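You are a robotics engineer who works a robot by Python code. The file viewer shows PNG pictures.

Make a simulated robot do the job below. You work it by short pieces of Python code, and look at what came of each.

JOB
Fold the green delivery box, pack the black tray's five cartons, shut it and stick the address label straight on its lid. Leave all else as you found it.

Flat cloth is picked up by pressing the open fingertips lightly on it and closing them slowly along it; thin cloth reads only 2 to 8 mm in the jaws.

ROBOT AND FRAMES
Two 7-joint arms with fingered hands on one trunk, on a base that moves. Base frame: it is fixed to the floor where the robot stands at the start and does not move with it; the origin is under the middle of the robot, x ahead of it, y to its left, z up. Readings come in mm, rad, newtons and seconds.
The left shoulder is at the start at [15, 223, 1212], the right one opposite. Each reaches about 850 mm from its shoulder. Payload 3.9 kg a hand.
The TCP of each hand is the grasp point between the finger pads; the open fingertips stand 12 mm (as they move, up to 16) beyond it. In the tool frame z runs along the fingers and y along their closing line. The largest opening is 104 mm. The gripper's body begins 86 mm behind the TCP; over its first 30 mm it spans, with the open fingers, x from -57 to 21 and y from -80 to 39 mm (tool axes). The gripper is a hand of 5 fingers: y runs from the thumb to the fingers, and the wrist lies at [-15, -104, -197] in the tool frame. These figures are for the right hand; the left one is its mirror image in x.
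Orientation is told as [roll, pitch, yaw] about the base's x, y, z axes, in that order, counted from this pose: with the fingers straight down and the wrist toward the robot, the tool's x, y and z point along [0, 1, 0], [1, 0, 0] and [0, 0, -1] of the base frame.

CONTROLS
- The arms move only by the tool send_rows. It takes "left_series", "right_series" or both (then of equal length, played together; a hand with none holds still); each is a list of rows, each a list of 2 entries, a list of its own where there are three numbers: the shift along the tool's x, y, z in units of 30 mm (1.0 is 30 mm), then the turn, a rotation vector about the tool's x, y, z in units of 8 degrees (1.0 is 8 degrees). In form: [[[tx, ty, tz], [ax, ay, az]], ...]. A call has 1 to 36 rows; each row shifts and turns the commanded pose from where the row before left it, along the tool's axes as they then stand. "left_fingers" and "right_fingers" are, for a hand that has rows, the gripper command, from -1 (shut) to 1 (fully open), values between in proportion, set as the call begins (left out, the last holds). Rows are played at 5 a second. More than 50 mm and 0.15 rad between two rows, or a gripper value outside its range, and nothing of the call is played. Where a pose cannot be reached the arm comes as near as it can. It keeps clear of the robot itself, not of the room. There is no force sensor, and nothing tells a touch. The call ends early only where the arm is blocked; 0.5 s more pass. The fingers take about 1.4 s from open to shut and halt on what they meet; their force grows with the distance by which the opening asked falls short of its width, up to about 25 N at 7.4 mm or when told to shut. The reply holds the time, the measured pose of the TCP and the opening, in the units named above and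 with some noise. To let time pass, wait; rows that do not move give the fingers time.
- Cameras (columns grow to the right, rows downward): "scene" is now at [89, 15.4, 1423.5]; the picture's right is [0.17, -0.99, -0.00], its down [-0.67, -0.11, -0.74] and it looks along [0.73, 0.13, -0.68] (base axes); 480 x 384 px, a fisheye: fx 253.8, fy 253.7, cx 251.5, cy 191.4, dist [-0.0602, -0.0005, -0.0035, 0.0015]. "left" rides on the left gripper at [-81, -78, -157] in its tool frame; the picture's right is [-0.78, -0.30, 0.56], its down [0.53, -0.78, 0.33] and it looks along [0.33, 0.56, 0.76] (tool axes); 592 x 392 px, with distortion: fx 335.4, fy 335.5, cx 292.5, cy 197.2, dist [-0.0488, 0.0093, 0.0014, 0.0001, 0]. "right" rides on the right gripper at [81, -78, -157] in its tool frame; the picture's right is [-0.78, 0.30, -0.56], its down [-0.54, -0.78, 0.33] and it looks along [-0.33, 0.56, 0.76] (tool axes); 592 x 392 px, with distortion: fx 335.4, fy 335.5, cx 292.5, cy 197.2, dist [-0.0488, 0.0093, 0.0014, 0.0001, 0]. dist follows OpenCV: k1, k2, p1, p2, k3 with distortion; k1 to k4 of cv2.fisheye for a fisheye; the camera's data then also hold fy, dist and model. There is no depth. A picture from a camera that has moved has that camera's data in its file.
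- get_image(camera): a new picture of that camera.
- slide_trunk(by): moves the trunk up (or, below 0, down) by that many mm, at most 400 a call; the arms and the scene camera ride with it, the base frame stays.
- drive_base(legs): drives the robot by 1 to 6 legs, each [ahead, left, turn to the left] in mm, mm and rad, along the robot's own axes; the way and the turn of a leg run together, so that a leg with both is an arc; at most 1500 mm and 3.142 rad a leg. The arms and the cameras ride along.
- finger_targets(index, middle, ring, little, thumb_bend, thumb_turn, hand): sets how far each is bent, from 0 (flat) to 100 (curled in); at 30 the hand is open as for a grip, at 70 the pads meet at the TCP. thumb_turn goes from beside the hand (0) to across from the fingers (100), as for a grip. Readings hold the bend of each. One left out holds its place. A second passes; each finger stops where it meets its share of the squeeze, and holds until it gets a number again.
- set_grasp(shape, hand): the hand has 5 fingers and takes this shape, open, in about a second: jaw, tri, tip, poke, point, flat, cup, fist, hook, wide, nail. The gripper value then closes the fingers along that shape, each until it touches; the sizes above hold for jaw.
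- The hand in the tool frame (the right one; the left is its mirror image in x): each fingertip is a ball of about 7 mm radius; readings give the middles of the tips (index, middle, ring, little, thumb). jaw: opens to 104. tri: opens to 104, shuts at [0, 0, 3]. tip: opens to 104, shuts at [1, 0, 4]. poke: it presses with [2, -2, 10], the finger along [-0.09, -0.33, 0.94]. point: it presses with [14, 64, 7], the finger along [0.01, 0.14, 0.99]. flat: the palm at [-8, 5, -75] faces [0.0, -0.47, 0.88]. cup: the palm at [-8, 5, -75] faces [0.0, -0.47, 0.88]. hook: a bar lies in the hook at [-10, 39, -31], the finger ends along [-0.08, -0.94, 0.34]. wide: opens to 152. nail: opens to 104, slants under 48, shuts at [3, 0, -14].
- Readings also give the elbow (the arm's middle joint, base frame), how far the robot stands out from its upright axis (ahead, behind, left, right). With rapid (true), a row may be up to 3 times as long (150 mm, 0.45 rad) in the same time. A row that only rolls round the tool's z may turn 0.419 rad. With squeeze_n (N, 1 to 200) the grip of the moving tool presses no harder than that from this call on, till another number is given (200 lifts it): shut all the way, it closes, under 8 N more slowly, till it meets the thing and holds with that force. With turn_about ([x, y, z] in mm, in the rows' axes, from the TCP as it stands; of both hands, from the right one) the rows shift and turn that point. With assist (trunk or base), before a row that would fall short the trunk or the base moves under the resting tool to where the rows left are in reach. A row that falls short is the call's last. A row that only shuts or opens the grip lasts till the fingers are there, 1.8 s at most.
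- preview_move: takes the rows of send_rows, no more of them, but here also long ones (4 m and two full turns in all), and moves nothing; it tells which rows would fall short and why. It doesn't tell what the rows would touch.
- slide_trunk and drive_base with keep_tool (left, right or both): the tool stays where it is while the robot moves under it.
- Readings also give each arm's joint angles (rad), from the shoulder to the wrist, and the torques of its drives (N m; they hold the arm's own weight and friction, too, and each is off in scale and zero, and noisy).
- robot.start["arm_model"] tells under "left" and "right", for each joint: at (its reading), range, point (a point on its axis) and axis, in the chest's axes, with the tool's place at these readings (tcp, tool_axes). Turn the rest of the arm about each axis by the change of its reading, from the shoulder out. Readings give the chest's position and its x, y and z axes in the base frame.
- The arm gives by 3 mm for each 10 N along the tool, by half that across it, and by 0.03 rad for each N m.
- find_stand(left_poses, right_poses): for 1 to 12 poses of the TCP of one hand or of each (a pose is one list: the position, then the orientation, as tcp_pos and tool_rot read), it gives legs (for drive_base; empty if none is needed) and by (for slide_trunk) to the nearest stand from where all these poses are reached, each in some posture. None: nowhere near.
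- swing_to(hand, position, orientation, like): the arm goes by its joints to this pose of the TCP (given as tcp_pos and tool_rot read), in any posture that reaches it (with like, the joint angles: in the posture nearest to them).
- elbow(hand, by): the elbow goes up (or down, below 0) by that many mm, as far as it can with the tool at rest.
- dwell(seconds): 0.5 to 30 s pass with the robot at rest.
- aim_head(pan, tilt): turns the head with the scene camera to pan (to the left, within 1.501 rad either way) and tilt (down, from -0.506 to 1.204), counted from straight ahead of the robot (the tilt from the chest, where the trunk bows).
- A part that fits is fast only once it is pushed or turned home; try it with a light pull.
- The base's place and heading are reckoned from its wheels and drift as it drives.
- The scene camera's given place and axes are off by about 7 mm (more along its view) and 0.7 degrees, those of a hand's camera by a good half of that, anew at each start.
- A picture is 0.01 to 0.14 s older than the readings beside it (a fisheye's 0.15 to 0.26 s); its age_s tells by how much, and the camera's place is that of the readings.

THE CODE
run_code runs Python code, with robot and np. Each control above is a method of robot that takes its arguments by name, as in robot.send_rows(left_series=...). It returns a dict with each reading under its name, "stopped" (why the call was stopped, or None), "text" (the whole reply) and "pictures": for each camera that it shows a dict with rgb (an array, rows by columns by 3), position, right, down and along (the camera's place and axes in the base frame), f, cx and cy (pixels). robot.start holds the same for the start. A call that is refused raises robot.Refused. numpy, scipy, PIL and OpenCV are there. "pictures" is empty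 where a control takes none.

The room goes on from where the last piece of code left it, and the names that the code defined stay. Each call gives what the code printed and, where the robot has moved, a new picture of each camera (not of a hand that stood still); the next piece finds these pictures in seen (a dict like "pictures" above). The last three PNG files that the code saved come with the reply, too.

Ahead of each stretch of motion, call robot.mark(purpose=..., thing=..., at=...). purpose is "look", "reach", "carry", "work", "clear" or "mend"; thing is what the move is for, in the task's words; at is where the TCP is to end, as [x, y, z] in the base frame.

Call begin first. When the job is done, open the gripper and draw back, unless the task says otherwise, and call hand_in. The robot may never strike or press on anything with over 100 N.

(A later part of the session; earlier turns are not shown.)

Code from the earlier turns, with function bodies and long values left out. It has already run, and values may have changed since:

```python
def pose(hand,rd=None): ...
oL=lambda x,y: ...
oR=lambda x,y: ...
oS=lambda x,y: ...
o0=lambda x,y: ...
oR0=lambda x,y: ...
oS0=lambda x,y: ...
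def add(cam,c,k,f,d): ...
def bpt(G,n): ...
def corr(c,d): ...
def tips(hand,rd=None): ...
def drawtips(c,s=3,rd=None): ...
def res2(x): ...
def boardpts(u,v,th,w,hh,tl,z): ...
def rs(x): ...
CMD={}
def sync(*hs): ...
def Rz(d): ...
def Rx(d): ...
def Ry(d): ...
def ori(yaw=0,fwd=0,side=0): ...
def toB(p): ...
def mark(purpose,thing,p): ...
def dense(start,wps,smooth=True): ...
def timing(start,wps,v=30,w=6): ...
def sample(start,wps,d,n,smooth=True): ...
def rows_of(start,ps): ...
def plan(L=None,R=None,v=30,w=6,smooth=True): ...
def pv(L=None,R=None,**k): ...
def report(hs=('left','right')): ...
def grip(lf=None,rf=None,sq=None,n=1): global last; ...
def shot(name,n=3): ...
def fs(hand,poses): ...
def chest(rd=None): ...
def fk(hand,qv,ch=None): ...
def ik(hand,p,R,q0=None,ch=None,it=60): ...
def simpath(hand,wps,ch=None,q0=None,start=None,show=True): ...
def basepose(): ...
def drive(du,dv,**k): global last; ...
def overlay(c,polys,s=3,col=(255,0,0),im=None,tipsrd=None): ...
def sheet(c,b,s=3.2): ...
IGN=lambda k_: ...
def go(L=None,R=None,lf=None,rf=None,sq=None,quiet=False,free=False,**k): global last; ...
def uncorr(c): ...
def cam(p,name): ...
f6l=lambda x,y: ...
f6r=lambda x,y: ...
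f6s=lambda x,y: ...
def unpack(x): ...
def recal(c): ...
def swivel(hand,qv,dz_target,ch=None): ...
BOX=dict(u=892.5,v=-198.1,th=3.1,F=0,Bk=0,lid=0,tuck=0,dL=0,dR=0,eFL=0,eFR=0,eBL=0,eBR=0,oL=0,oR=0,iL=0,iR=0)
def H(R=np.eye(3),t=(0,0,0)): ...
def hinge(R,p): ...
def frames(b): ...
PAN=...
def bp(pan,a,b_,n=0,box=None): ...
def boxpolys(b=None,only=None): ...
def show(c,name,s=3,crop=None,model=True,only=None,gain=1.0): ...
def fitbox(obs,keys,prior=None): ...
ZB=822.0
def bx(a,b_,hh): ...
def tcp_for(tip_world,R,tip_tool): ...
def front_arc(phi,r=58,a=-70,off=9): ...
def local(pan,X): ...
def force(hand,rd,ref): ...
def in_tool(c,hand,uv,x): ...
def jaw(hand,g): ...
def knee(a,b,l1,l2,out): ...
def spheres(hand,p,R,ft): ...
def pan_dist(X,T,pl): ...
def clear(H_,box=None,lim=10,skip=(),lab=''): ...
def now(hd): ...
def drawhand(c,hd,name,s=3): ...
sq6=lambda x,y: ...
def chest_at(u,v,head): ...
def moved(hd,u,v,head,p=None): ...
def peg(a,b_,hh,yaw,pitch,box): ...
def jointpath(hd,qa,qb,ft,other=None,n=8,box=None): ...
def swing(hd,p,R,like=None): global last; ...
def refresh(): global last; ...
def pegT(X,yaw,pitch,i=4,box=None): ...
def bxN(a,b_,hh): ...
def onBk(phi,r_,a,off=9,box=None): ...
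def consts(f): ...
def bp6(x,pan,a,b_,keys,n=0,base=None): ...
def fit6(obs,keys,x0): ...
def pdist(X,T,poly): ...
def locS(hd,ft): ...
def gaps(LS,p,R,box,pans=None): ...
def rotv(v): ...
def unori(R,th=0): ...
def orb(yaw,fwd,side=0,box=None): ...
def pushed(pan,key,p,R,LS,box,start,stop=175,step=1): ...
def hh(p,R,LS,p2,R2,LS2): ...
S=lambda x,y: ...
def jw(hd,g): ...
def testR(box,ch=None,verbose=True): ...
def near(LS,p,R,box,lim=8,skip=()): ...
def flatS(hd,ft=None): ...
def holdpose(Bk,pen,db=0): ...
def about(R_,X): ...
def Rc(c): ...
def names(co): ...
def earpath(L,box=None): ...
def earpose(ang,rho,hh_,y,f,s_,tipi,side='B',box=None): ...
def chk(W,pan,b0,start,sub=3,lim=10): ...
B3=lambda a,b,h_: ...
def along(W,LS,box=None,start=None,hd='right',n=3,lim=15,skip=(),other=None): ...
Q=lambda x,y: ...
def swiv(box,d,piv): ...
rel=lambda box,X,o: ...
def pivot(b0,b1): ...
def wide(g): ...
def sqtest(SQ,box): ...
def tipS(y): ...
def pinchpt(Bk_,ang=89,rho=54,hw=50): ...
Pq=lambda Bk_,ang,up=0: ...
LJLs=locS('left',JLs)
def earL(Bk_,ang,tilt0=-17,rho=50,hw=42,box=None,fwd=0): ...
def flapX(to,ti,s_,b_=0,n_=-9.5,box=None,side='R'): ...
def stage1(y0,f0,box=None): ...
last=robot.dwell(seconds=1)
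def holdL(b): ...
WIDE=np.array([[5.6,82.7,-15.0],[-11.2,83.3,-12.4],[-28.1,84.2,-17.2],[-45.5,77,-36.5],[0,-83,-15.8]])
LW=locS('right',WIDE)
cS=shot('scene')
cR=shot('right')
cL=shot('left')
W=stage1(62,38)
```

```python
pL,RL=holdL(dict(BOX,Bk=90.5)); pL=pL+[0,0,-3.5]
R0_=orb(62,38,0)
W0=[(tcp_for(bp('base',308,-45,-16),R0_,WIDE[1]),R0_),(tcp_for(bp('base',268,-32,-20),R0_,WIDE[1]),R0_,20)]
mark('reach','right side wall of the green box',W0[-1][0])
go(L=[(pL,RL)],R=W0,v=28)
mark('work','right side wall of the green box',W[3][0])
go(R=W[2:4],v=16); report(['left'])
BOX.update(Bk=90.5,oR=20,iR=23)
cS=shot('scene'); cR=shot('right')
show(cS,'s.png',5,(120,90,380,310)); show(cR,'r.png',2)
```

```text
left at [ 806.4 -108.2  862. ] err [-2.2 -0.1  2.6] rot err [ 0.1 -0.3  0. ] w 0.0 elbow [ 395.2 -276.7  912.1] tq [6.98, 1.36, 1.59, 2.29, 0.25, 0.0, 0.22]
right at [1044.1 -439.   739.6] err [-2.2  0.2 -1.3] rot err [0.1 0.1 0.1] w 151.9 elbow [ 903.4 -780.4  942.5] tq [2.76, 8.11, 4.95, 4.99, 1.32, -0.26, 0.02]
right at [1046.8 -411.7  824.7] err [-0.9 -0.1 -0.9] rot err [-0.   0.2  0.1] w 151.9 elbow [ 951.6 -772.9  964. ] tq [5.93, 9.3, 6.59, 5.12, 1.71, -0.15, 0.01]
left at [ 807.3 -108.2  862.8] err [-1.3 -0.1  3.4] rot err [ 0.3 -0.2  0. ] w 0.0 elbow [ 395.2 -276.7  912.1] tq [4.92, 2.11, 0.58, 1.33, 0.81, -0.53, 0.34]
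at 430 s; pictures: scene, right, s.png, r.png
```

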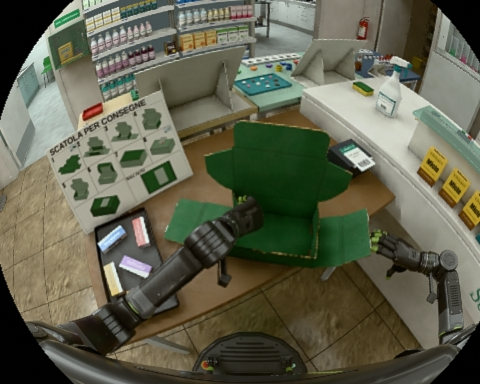

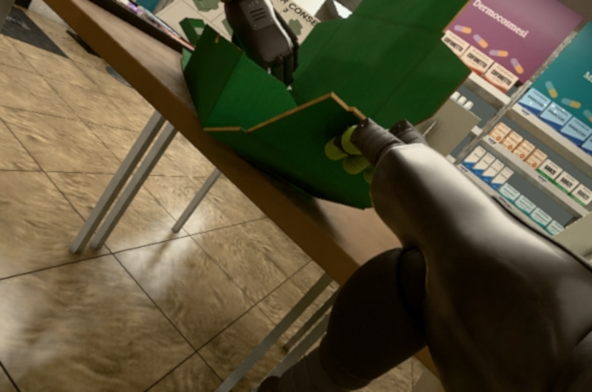

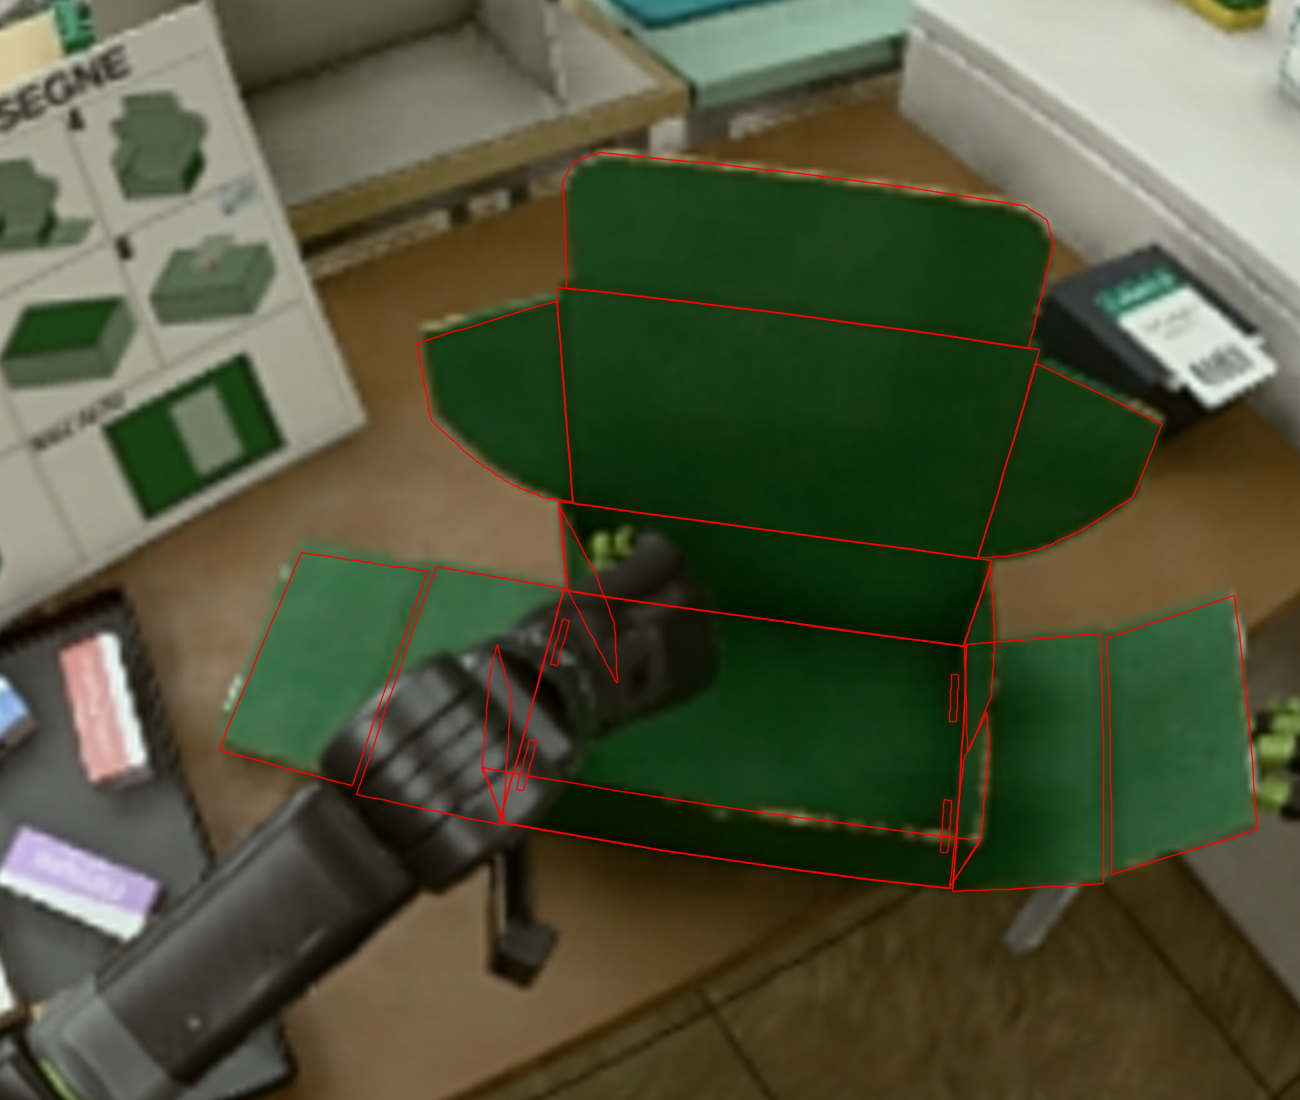

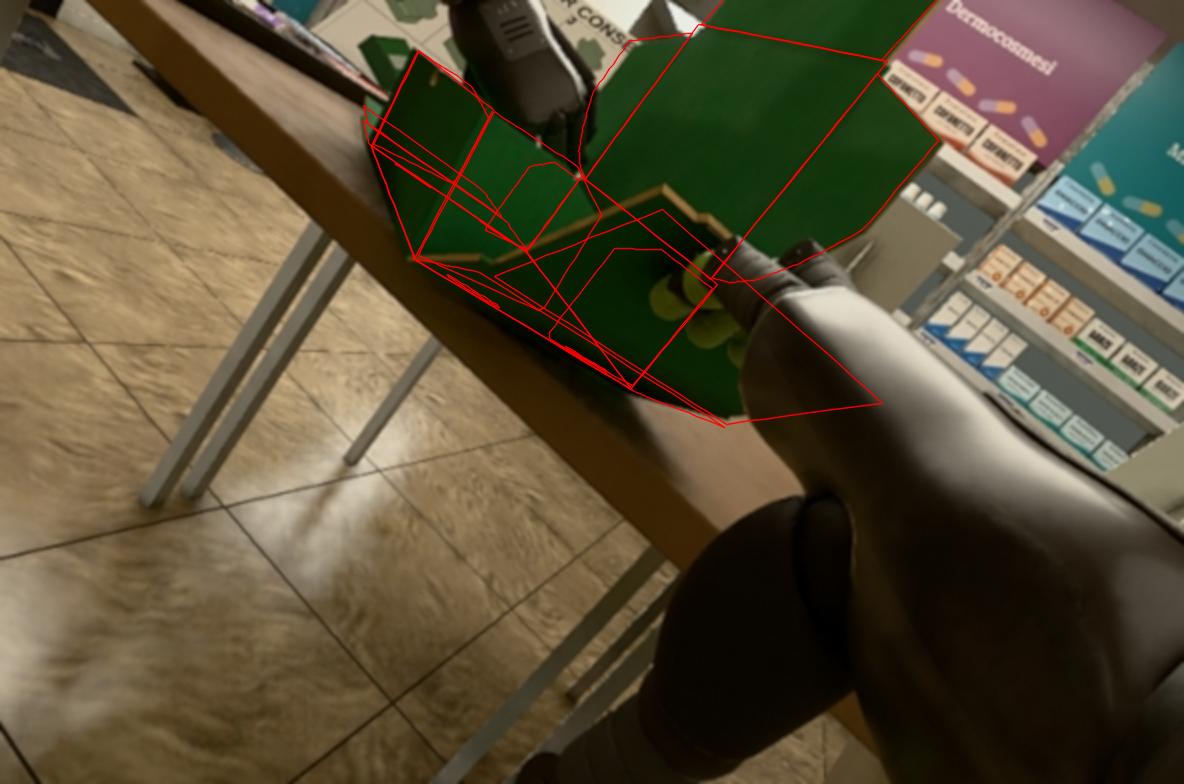

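```python
fitbox([(cR,'oR',194,-77.4,Q(480,257)),(cR,'iR',278,-70.5,Q(664,188)),(cS,'iR',278,70.5,S(1238,594)),(cS,'iR',278,-70.5,S(1254,820))],['oR','iR'])
mark('work','right side wall of the green box',W[-1][0])
go(R=W[4:],v=16); report(['left'])
BOX.update(oR=50,iR=72)
cS=shot('scene'); cR=shot('right')
show(cS,'s.png',5,(120,90,380,310)); show(cR,'r.png',2)
```

```text
{'oR': 23.3, 'iR': 21.1} res [ 2.3  2.1  2.9  0.8 -1.1 -1.3  0.3  0.6]
right at [ 995.6 -322.9  877.2] err [-0.3 -1.3  1.5] rot err [ 0.5  0.4 -0.1] w 151.9 elbow [ 987.3 -692.6  954.6] tq [12.05, 6.99, 4.7, 5.53, 1.58, 0.21, 0.05]
left at [ 807.3 -108.1  864.6] err [-1.3 -0.   5.2] rot err [ 0.3 -0.4  0.1] w 0.0 elbow [ 390.1 -272.2  910.9] tq [3.54, 0.85, -0.57, 1.07, 1.3, -0.41, 0.38]
at 432 s; pictures: scene, right, s.png, r.png
```

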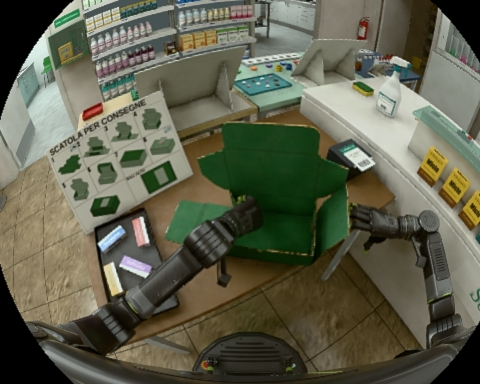

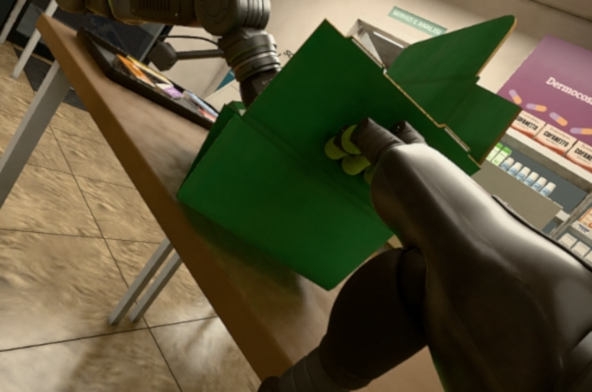

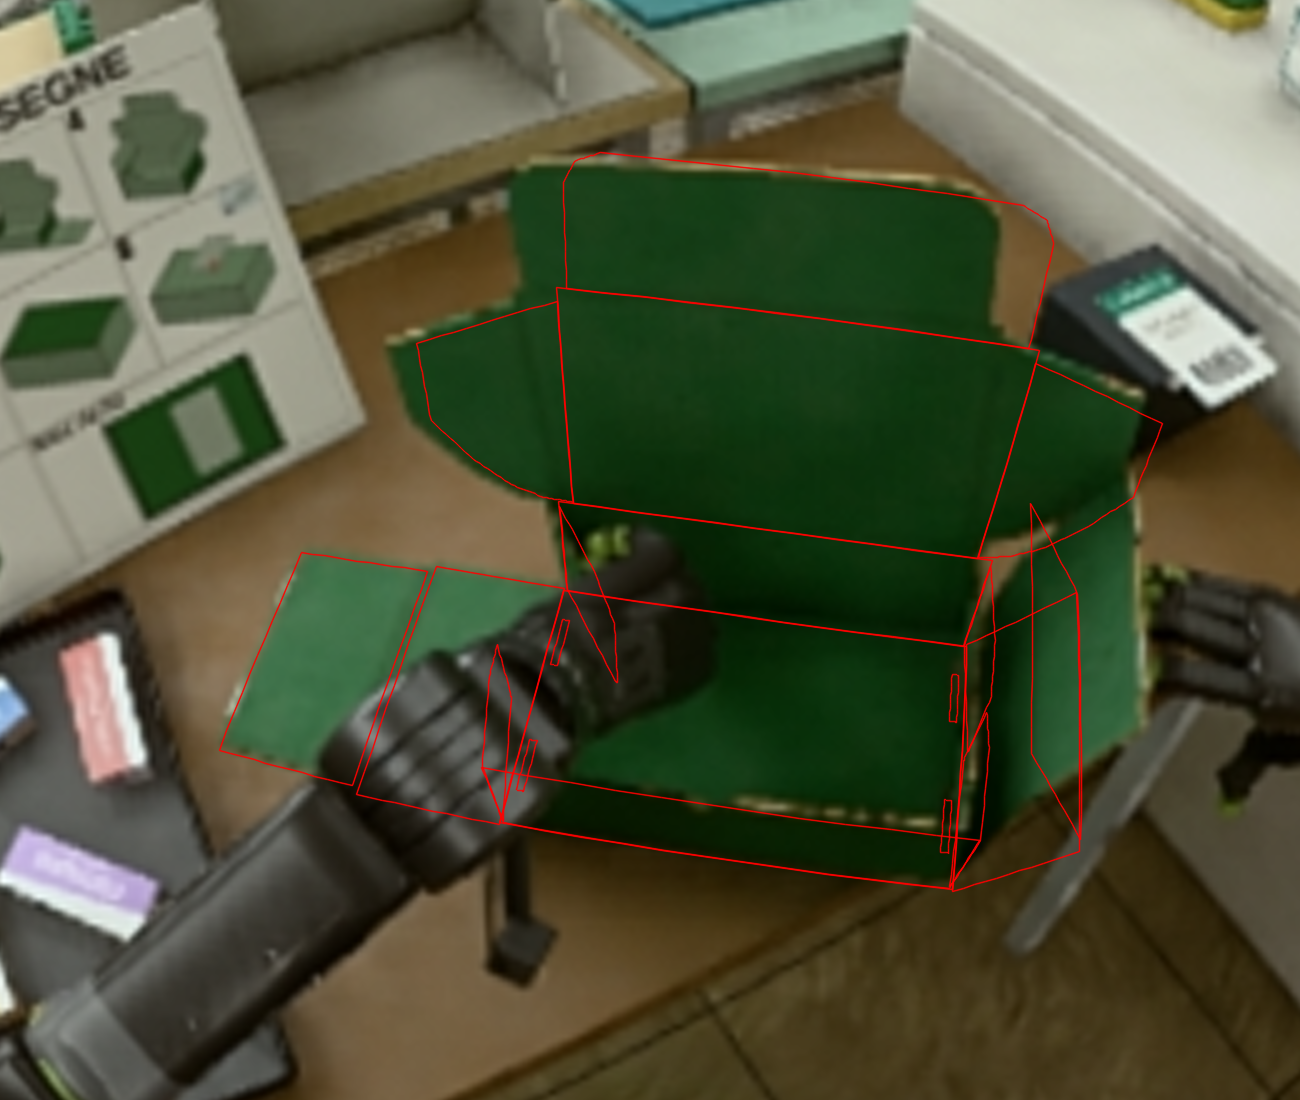

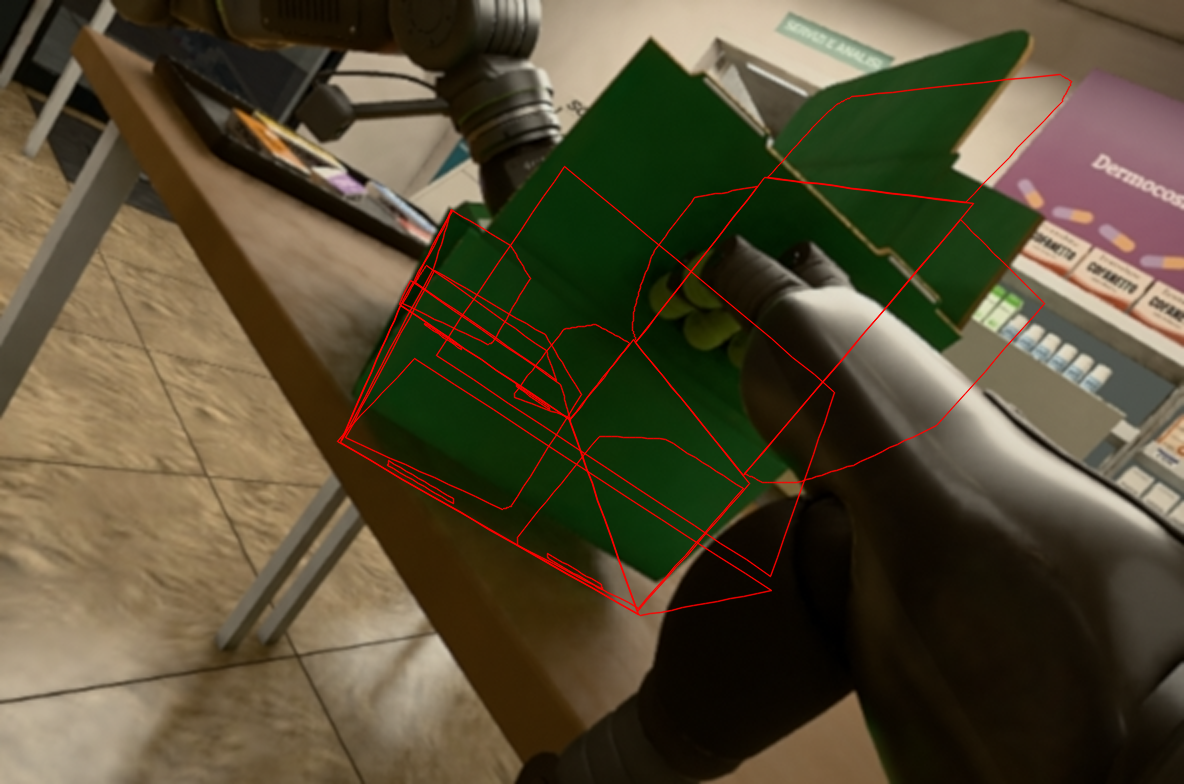

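```python
def frames(b):
    T={'base':H(Rz(b['th']),(b['u'],b['v'],ZB+b.get('dz',0)))@hinge(Ry(-b.get('roll',0)),(-116.5,0,0))}
    T['F']=T['base']@hinge(Rx(-b['F']),(0,-76,0)); T['Bk']=T['base']@hinge(Rx(b['Bk']),(0,76,0))
    T['lid']=T['Bk']@hinge(Rx(b['lid']),(0,155,0)); T['tuck']=T['lid']@hinge(Rx(b['tuck']),(0,303,0))
    for S,s in(('L',-1),('R',1)):
        T['eF'+S]=T['F']@hinge(Ry(-s*b['eF'+S]),(s*114.5,0,0)); T['eB'+S]=T['Bk']@hinge(Ry(-s*b['eB'+S]),(s*114.5,0,0))
        T['d'+S]=T['lid']@hinge(Ry(-s*b['d'+S]),(s*106.8,0,0))
        T['o'+S]=T['base']@hinge(Ry(-s*b['o'+S]),(s*116.5,0,0))
        T['br'+S]=T['o'+S]@hinge(Ry(-s*b['i'+S]/2),(s*192.5,0,0)); T['i'+S]=T['br'+S]@hinge(Ry(-s*b['i'+S]/2),(s*198,0,0))
    return T
BOX0=dict(BOX); BOX.update(roll=4,oR=75,iR=5,oL=6)
fitbox([(cR,'oR',116.5,-77.4,Q(354,393)),(cR,'oR',116.5,77.4,Q(657,580)),(cR,'oR',194,-77.4,Q(470,222)),(cR,'iR',278,-70.5,Q(652,38)),(cR,'iR',278,70.5,Q(961,345)),
 (cR,'dR',174,270.4,Q(1044,213)),(cS,'iR',278,70.5,S(1131,472)),(cS,'iR',278,-70.5,S(1145,722)),(cS,'dR',174,270.4,S(1145,395)),(cS,'dL',-174,270.4,S(388,345)),(cS,'F',114.5,-152,S(968,822)),(cS,'iL',-278,-70.5,S(217,748))],['u','v','th','roll','oR','iR','Bk','F','oL'])
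show(cS,'s.png',5,(120,90,380,310)); show(cR,'r.png',2)
print([local('iR',t).round() for t in tips('right')]); print([local('base',t).round() for t in tips('right')])
print([ (j['range']) for j in robot.start['arm_model']['right']['joints']] if 'joints' in robot.start['arm_model']['right'] else robot.start['arm_model']['right'])
print(last['right_joint angles']); print({k:v for k,v in last.items() if 'right' in k})
```

```text
{'u': 848.4, 'v': -188.0, 'th': -41.1, 'roll': 5.0, 'oR': 80.5, 'iR': -27.3, 'Bk': 91.9, 'F': 85.6, 'oL': 6.4} res [-0.4 -1.5  1.5  0.2  1.8  0.6 -1.2  0.9  0.6 -2.2 -0.9  1.8  1.3  0.3  1.1  1.8  0.4  0.4 -0.3  2.   0.8  0.1  0.6 -0.3]
[array([228., -12., -12.]), array([227.,   5., -11.]), array([231.,  21.,  -9.]), array([250.,  40., -19.]), array([ 198.,   -3., -173.])]
[array([159., -12.,  97.]), array([157.,   5.,  97.]), array([158.,  21., 101.]), array([177.,  40., 111.]), array([270.,  -3., -23.])]
{'at': [1.63206, 0.90827, -1.70117, 2.2225, 0.89413, -1.3439, 1.42105], 'range': [[-1.15192, 2.96706], [-0.40143, 2.56563], [-2.56563, 2.56563], [0.03491, 2.51327], [-2.86234, 2.86234], [-2.00713, 2.00713], [-3.00197, 3.00197]], 'point': [[38.5, -153.5, 0.6], [38.5, -223.0, 0.6], [98.8, -300.5, 4.4], [255.3, -469.1, 11.6], [299.3, -381.1, 2.7], [351.6, -183.0, -15.3], [385.5, -183.1, -58.6]], 'axis': [[0.0, -1.0, 0.0], [0.0624, 0.0, -0.998], [0.6138, -0.7885, 0.0384], [0.0404, 0.08, 0.996], [0.2544, 0.9631, -0.0876], [0.7786, -0.1502, 0.6093], [0.6162, -0.0008, -0.7876]], 'slides': [False, False, False, False, False, False, False], 'tcp': [459.6, -168.2, -210.6], 'tool_axes': [[0.0013, 1.0, 0.0], [0.9998, -0.0013, 0.0181], [0.0181, 0.0, -0.9998]]}
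[0.11, 0.668, 0.016, 1.489, 2.046, -1.464, -1.513]
{'right_tcp_pos': [1046.3, -26.8, 877.2], 'right_tool_rot': [-0.003, -0.743, 2.734], 'right_width': 151.9, 'right_shape': 'wide', 'right_bend': [14.0, 16.0, 13.0, 0.0, 0.0, 100.0], 'right_fingertips': [[5.9, 81.2, -14.1], [-11.1, 82.0, -12.9], [-26.8, 83.9, -16.7], [-46.1, 78.2, -37.8], [0.1, -82.9, -15.3]], 'right_joint angles': [0.11, 0.668, 0.016, 1.489, 2.046, -1.464, -1.513], 'right_joint torques': [12.05, 6.99, 4.7, 5.53, 1.58, 0.21, 0.05], 'right_elbow': [1143.4, -383.7, 954.6], "right joints allow a turn about the tool's z of": [1.222, -1.92]}
at 432 s; pictures: s.png, r.png
```

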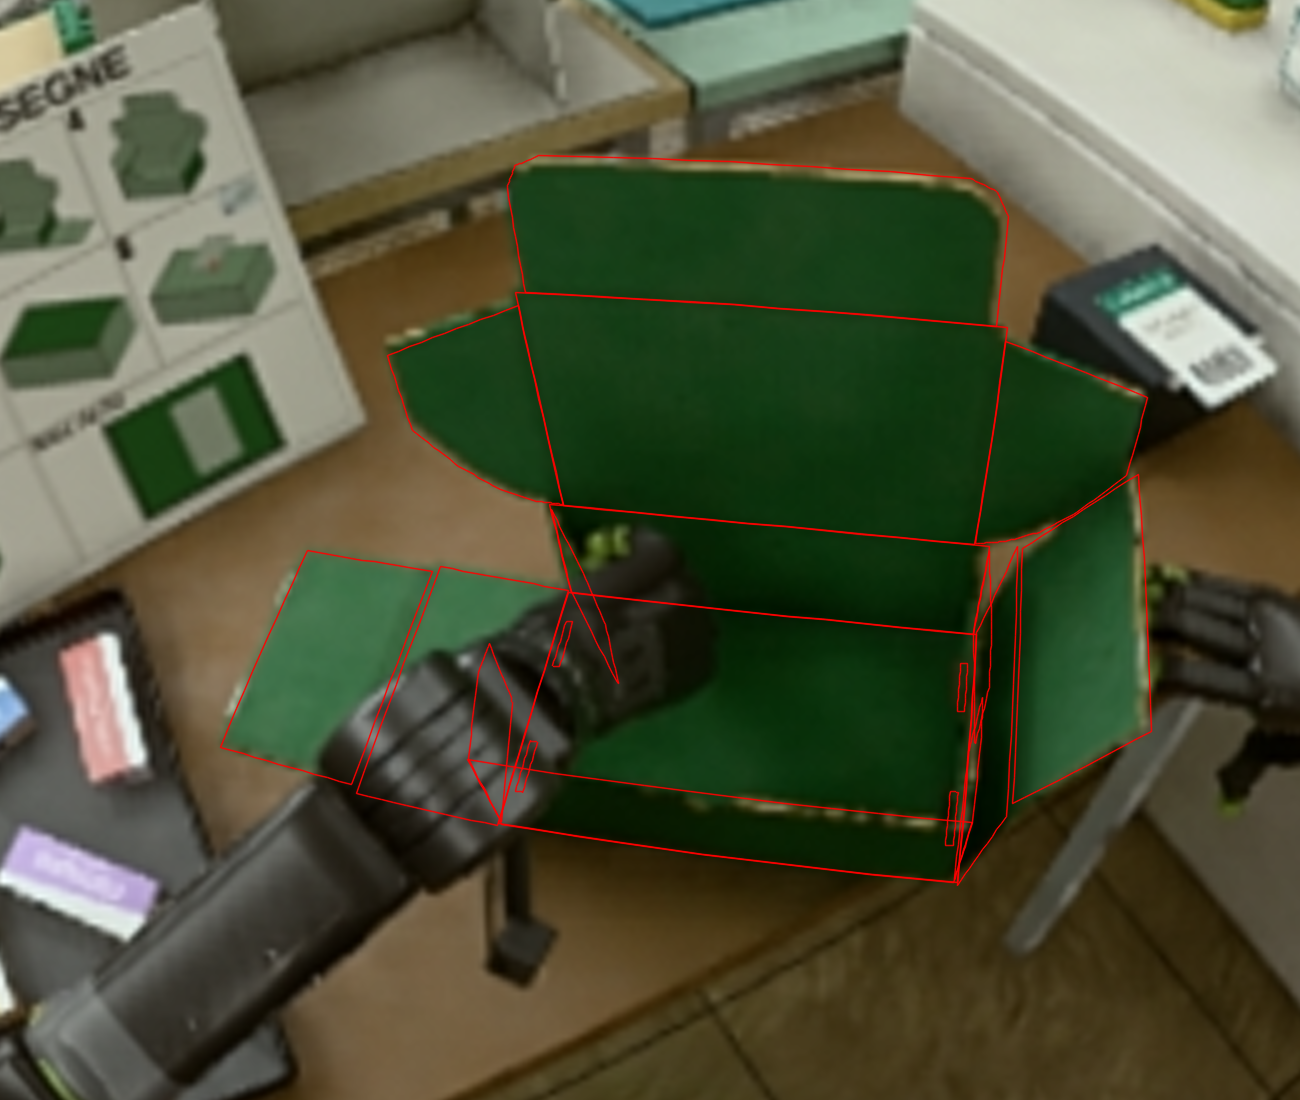

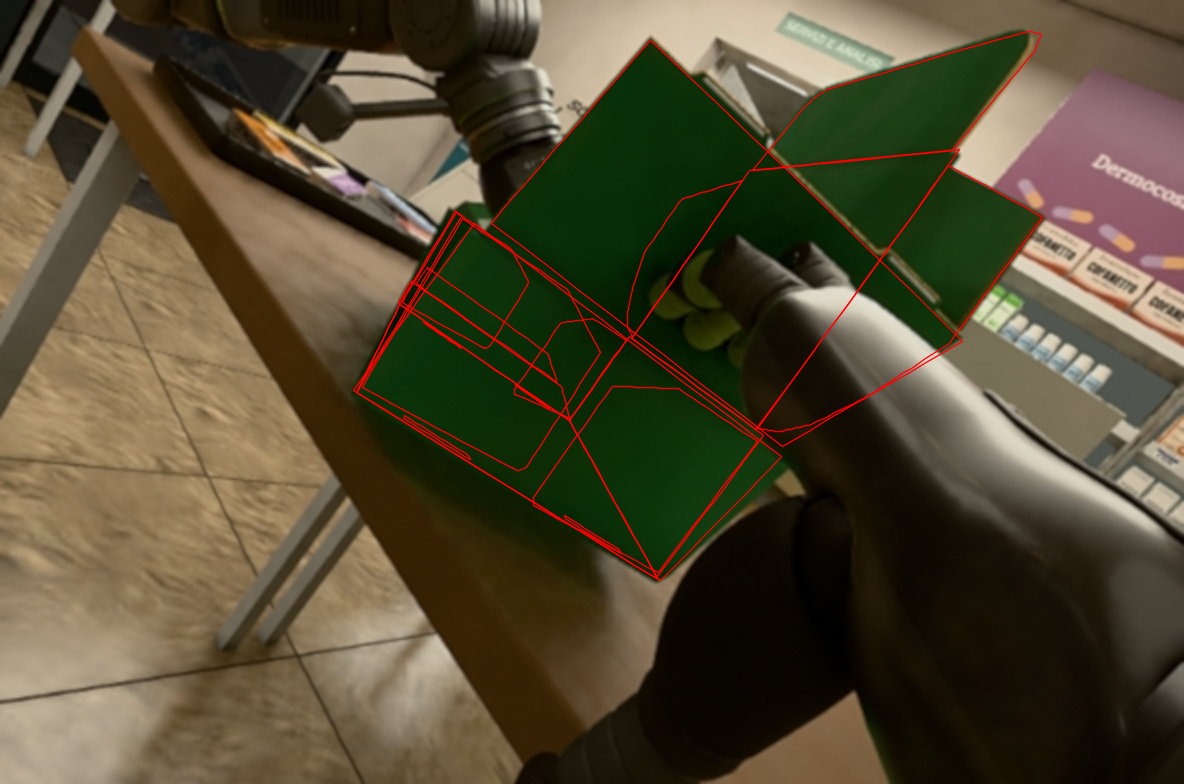

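```python
BX=dict(BOX,roll=0,oL=1.5,u=849.2,v=-186.5,th=-40.5,Bk=87,F=84.5)
gR=-0.45; TR=wide(gR); LR_=locS('right',TR); print(TR, np.linalg.norm(TR[1]-TR[4]))
def byF(to,ti,s_,f,tt=TR,b_=0,y=90,box=BX):
    X,b=flapX(to,ti,s_,b_,box=box); R_=orb(y,f,0,box); return (tcp_for(X,R_,tt[1]),R_),b
def byT(a,hh_,f,tt=TR,b_=-10.5,y=90,box=BX):
    R_=orb(y,f,0,box); return (tcp_for(bp('base',a,b_,hh_,box),R_,tt[4]),R_)
wret,b=byF(35,-5,42,50,WIDE); print('ret',near(LW,*wret,dict(BX,oR=42,iR=-5),25))
WA=[]
for to,ti,s_,f in((45,-3,42,54),(60,0,42,55),(75,10,41,55),(86,22,40,55),(88,36,39,55)):
    w_,b=byF(to,ti,s_,f); WA.append(w_); print(to,ti,near(LR_,*w_,b,14),(np.linalg.inv(frames(BX)['base'])@np.r_[w_[0]+w_[1]@TR[4],1])[:3].round())
WB=[]
for a,h_,f in((127,66,52),(127,66,35),(127,66,15),(127,66,0),(127,66,-15),(127,67,-30),(127,68,-45)):
    w_=byT(a,h_,f); WB.append(w_); b=dict(BX,oR=89,Bk=90); ang,part,L=pushed('iR','iR',*w_,LR_,b,0,180); b['iR']=ang
    print(f,ang,part,L,near(LR_,*w_,b,14),hh(*w_,LR_,*CMD['left'],LJLs))
simpath('right',[wret]+WA+WB,q0=last['right_joint angles']); pv(R=[wret]+WA+WB);
```

```text
[[  5.8  28.5   4. ]
 [-10.7  28.4   4.1]
 [-27.1  28.8   0. ]
 [-41.9  29.2 -12.1]
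 [ -0.1 -29.8   3.1]] 59.17631272438594
ret {'iR': (15.5, 'Rtip'), 'counter': (24, 'wrist')}
45 -3 {'iR': (-8.6, 'Id')} [247. -11.  32.]
60 0 {'iR': (1.1, 'Md')} [221. -11.  55.]
75 10 {'iR': (1.7, 'Itip')} [184. -11.  72.]
86 22 {'iR': (1.7, 'Mtip')} [152. -11.  75.]
88 36 {'oR': (10.5, 'Ttip'), 'iR': (1.7, 'Mtip')} [138. -11.  72.]
52 53 Mtip [237, 0, -8] {'eBR': (9.1, 'Ttip'), 'eFR': (2.9, 'Ttip'), 'oR': (1.0, 'Ttip'), 'iR': (0.7, 'Mtip')} (100, 'Itip', 'palm')
35 76 Mtip [237, 0, -8] {'eBR': (9.1, 'Ttip'), 'eFR': (2.9, 'Ttip'), 'oR': (1.0, 'Ttip'), 'iR': (0.6, 'Mtip')} (87, 'Itip', 'palm')
15 101 Mtip [241, 0, -7] {'eBR': (9.1, 'Ttip'), 'eFR': (2.9, 'Ttip'), 'oR': (1.0, 'Ttip'), 'iR': (0.3, 'Mtip')} (74, 'Md', 'palm')
0 118 Mtip [244, 0, -7] {'eBR': (9.1, 'Ttip'), 'eFR': (2.9, 'Ttip'), 'oR': (1.0, 'Ttip'), 'iR': (0.0, 'Mtip')} (58, 'Mp', 'palm')
-15 134 Mtip [248, 0, -7] {'eBR': (9.1, 'Ttip'), 'eFR': (2.9, 'Ttip'), 'oR': (-0.1, 'Td'), 'iR': (0.1, 'Mtip')} (50, 'Mp', 'Mp')
-30 149 Mtip [251, 0, -8] {'eBR': (9.4, 'Ttip'), 'eFR': (2.9, 'Ttip'), 'oR': (-3.1, 'Td'), 'iR': (0.9, 'Mtip')} (40, 'Mp', 'palm')
-45 181 Td [193, -11, 7] {'eBR': (9.8, 'Ttip'), 'eFR': (1.5, 'Td'), 'oR': (-5.7, 'Td'), 'iR': (-1.0, 'Td')} (27, 'palm', 'Mp')
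right [1046.1 -369.4  809.5] err 0/0 worst 0 elbow [ 994. -674.  954.] wrist [1222. -500.  856.] q [0.19, 0.64, 0.02, 1.0, 2.12, -1.72, -1.86]
right [1018.5 -345.2  880. ] err 0/0 worst 0 elbow [ 985. -691.  950.] wrist [1196. -477.  911.] q [0.11, 0.63, 0.08, 1.3, 2.2, -1.61, -1.64]
right [ 999.  -328.5  903.3] err 0/0 worst 0 elbow [ 979. -690.  946.] wrist [1177. -461.  931.] q [0.1, 0.62, 0.08, 1.41, 2.21, -1.54, -1.57]
right [ 971.4 -304.9  919.9] err 0/0 worst 0 elbow [ 973. -683.  941.] wrist [1150. -437.  948.] q [0.11, 0.58, 0.05, 1.52, 2.17, -1.45, -1.5]
right [ 946.7 -283.9  923.3] err 0/0 worst 0 elbow [ 965. -673.  934.] wrist [1125. -416.  951.] q [0.13, 0.55, 0.0, 1.57, 2.13, -1.38, -1.46]
right [ 936.  -274.7  920. ] err 0/0 worst 0 elbow [ 961. -668.  931.] wrist [1114. -407.  948.] q [0.13, 0.52, -0.02, 1.58, 2.11, -1.36, -1.46]
right [ 926.8 -266.7  913.4] err 0/0 worst 0 elbow [ 962. -665.  931.] wrist [1104. -398.  953.] q [0.14, 0.53, -0.06, 1.6, 2.05, -1.32, -1.43]
right [ 921.7 -262.3  907.7] err 0/0 worst 0 elbow [ 996. -665.  955.] wrist [1083. -380. 1009.] q [0.22, 0.64, -0.19, 1.75, 1.82, -1.23, -1.19]
right [ 917.6 -258.8  898.7] err 0/0 worst 0 elbow [1028. -638.  982.] wrist [1043. -346. 1062.] q [0.4, 0.71, -0.4, 1.86, 1.51, -1.27, -0.86]
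right [ 916.2 -257.6  891.1] err 0/0 worst 0 elbow [1039. -601.  995.] wrist [1005. -314. 1088.] q [0.56, 0.68, -0.57, 1.89, 1.3, -1.41, -0.65]
right [ 916.4 -257.8  883.3] err 0/0 worst 0 elbow [1038. -557. 1006.] wrist [ 964. -279. 1101.] q [0.71, 0.6, -0.74, 1.86, 1.13, -1.6, -0.51]
right [ 918.1 -259.2  876.8] err 0/0 worst 0 elbow [1028. -513. 1015.] wrist [ 922. -242. 1100.] q [0.82, 0.51, -0.89, 1.79, 1.0, -1.78, -0.42]
right [ 921.2 -261.9  871.1] err 0/0 worst 0 elbow [1011. -475. 1023.] wrist [ 881. -208. 1084.] q [0.9, 0.4, -1.04, 1.67, 0.9, -1.94, -0.37]
28 rows: ['every row is in reach']
at 432 s; pictures: scene
```

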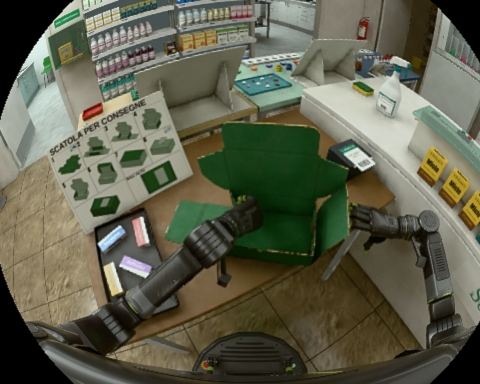

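```python
wret,b=byF(35,-5,46,42,WIDE,y=84,b_=-4); print(near(LW,*wret,dict(BX,oR=42,iR=-5),40))
wmid,b=byF(55,-5,40,42,WIDE,y=88)
mark('mend','right side wall of the green box',wret[0])
go(R=[wmid,wret],v=18); report(['left'])
BOX.update(BX); BOX.update(oR=42,iR=-5,Bk=90.5)
cS=shot('scene'); cR=shot('right')
show(cS,'s.png',5,(120,90,380,310)); show(cR,'r.png',2)
```

```text
{'iR': (16.2, 'Itip')}
right at [1047.7 -385.8  817. ] err [-1.1 -1.6 -1.4] rot err [0.2 0.3 0.2] w 151.9 elbow [ 980.9 -723.8  959.6] tq [9.17, 10.68, 5.8, 4.94, 1.34, -0.22, -0.05]
left at [ 807.3 -108.6  862.6] err [-1.3 -0.5  3.2] rot err [ 0.2 -0.2 -0.1] w 0.0 elbow [ 392.5 -274.9  911.6] tq [6.41, 1.87, 1.79, 2.55, 0.24, -0.17, 0.32]
at 434 s; pictures: scene, right, s.png, r.png
```

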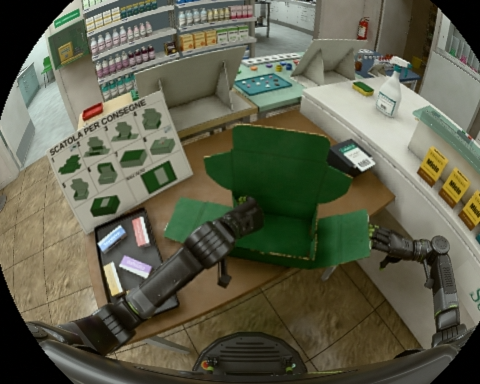

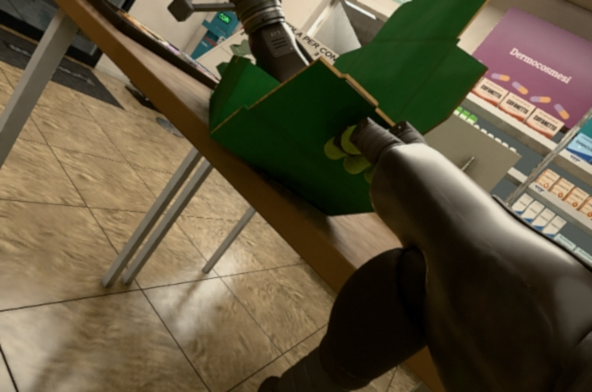

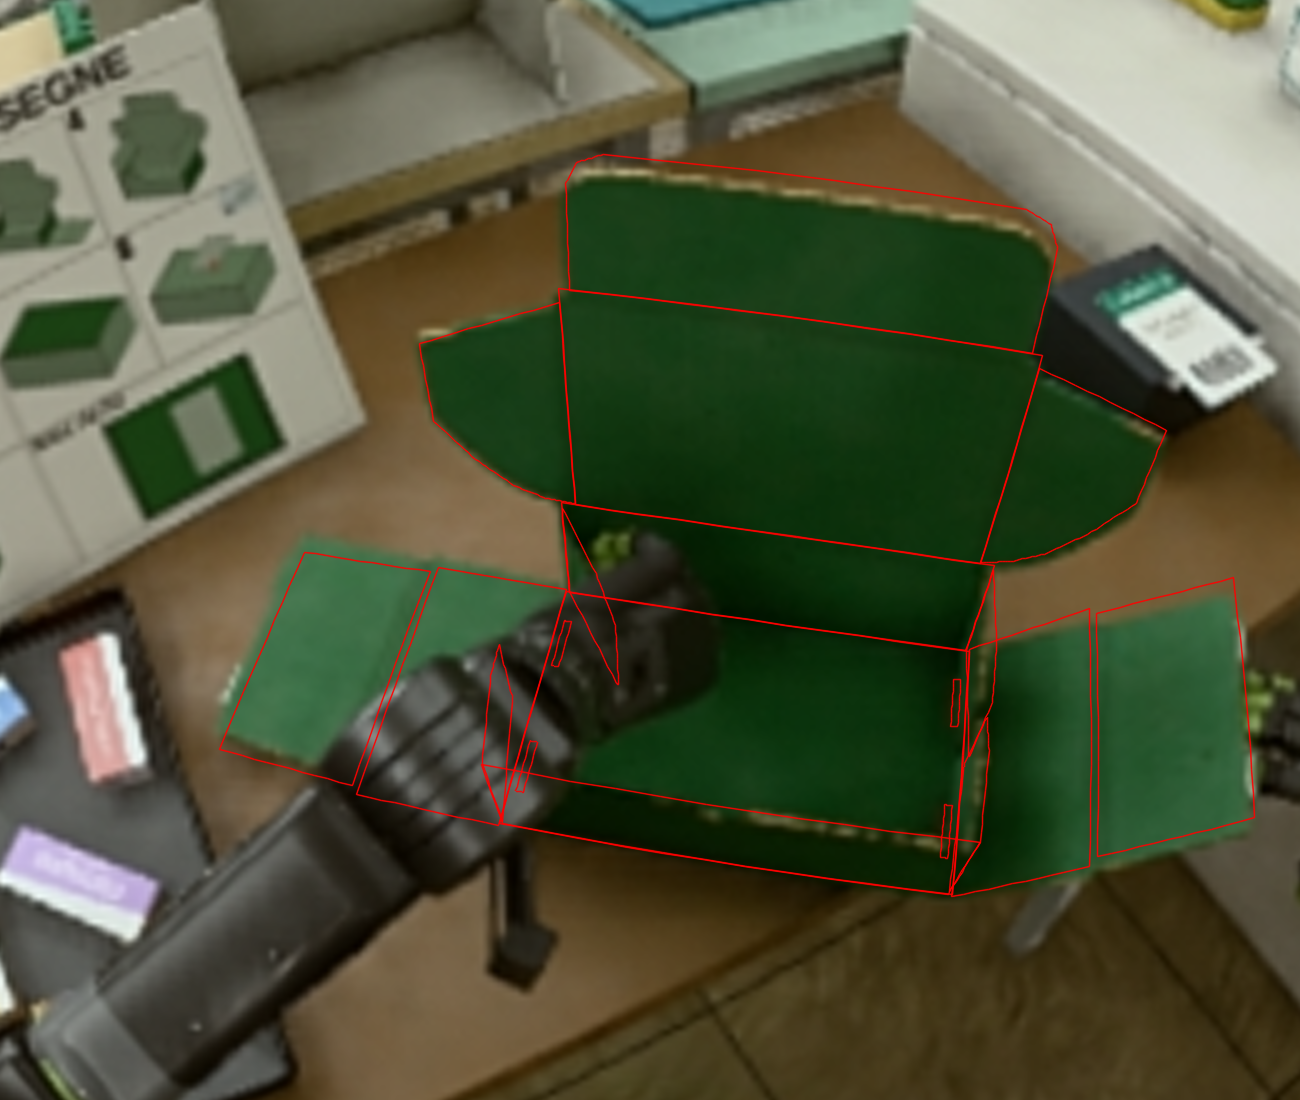

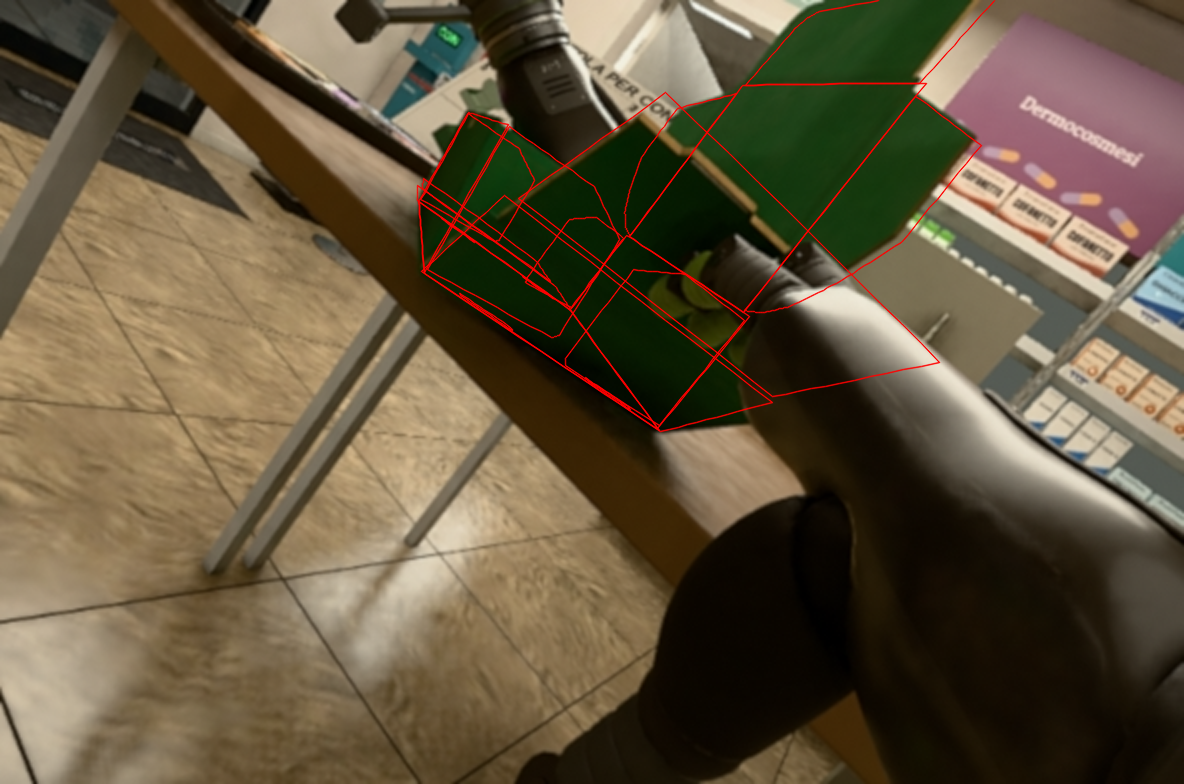

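```python
BL0=dict(BOX0,eBL=125)
wl=holdL(dict(BL0,Bk=86.3)); wl=(wl[0]+[0,0,0.8],wl[1])
w0,b=byF(30,-3,48,52,TR,y=87,b_=-2)
print(local('base',w0[0]),local('base',CMD['right'][0]))
mark('reach','right side wall of the green box',w0[0])
go(L=[wl],R=[(CMD['right'][0]+[0,0,-3],w0[1]),],rf=gR,v=3,w=2.2)
print(last['right_fingertips'])
cS=shot('scene'); cR=shot('right'); BOX.update(Bk=86.3,oR=36,iR=-3)
show(cS,'s.png',5,(120,90,380,310)); show(cR,'r.png',2)
```

```text
[254.3 -13.8  34.1] [280.1 -20.7  -3.6]
left at [ 809.  -105.9  865.8] err [-1.5 -0.2 -0.9] rot err [0.3 0.3 0.2] w 0.0 elbow [ 404.8 -262.9  917.8] tq [9.64, -0.33, 2.7, 4.6, -0.21, 0.61, 0.14]
right at [1047.5 -385.6  815.5] err [-1.2 -1.4  0.1] rot err [-0.1  0.  -0.6] w 39.5 elbow [ 982.9 -694.5  951.2] tq [9.84, 10.43, 4.82, 4.99, 1.32, -0.33, -0.03]
[[5.8, 26.7, 4.5], [-11.2, 27.2, 3.7], [-26.9, 28.9, 0.2], [-43.3, 30.0, -11.8], [-0.5, -26.1, 2.2]]
at 436 s; pictures: scene, right, left, s.png, r.png
```

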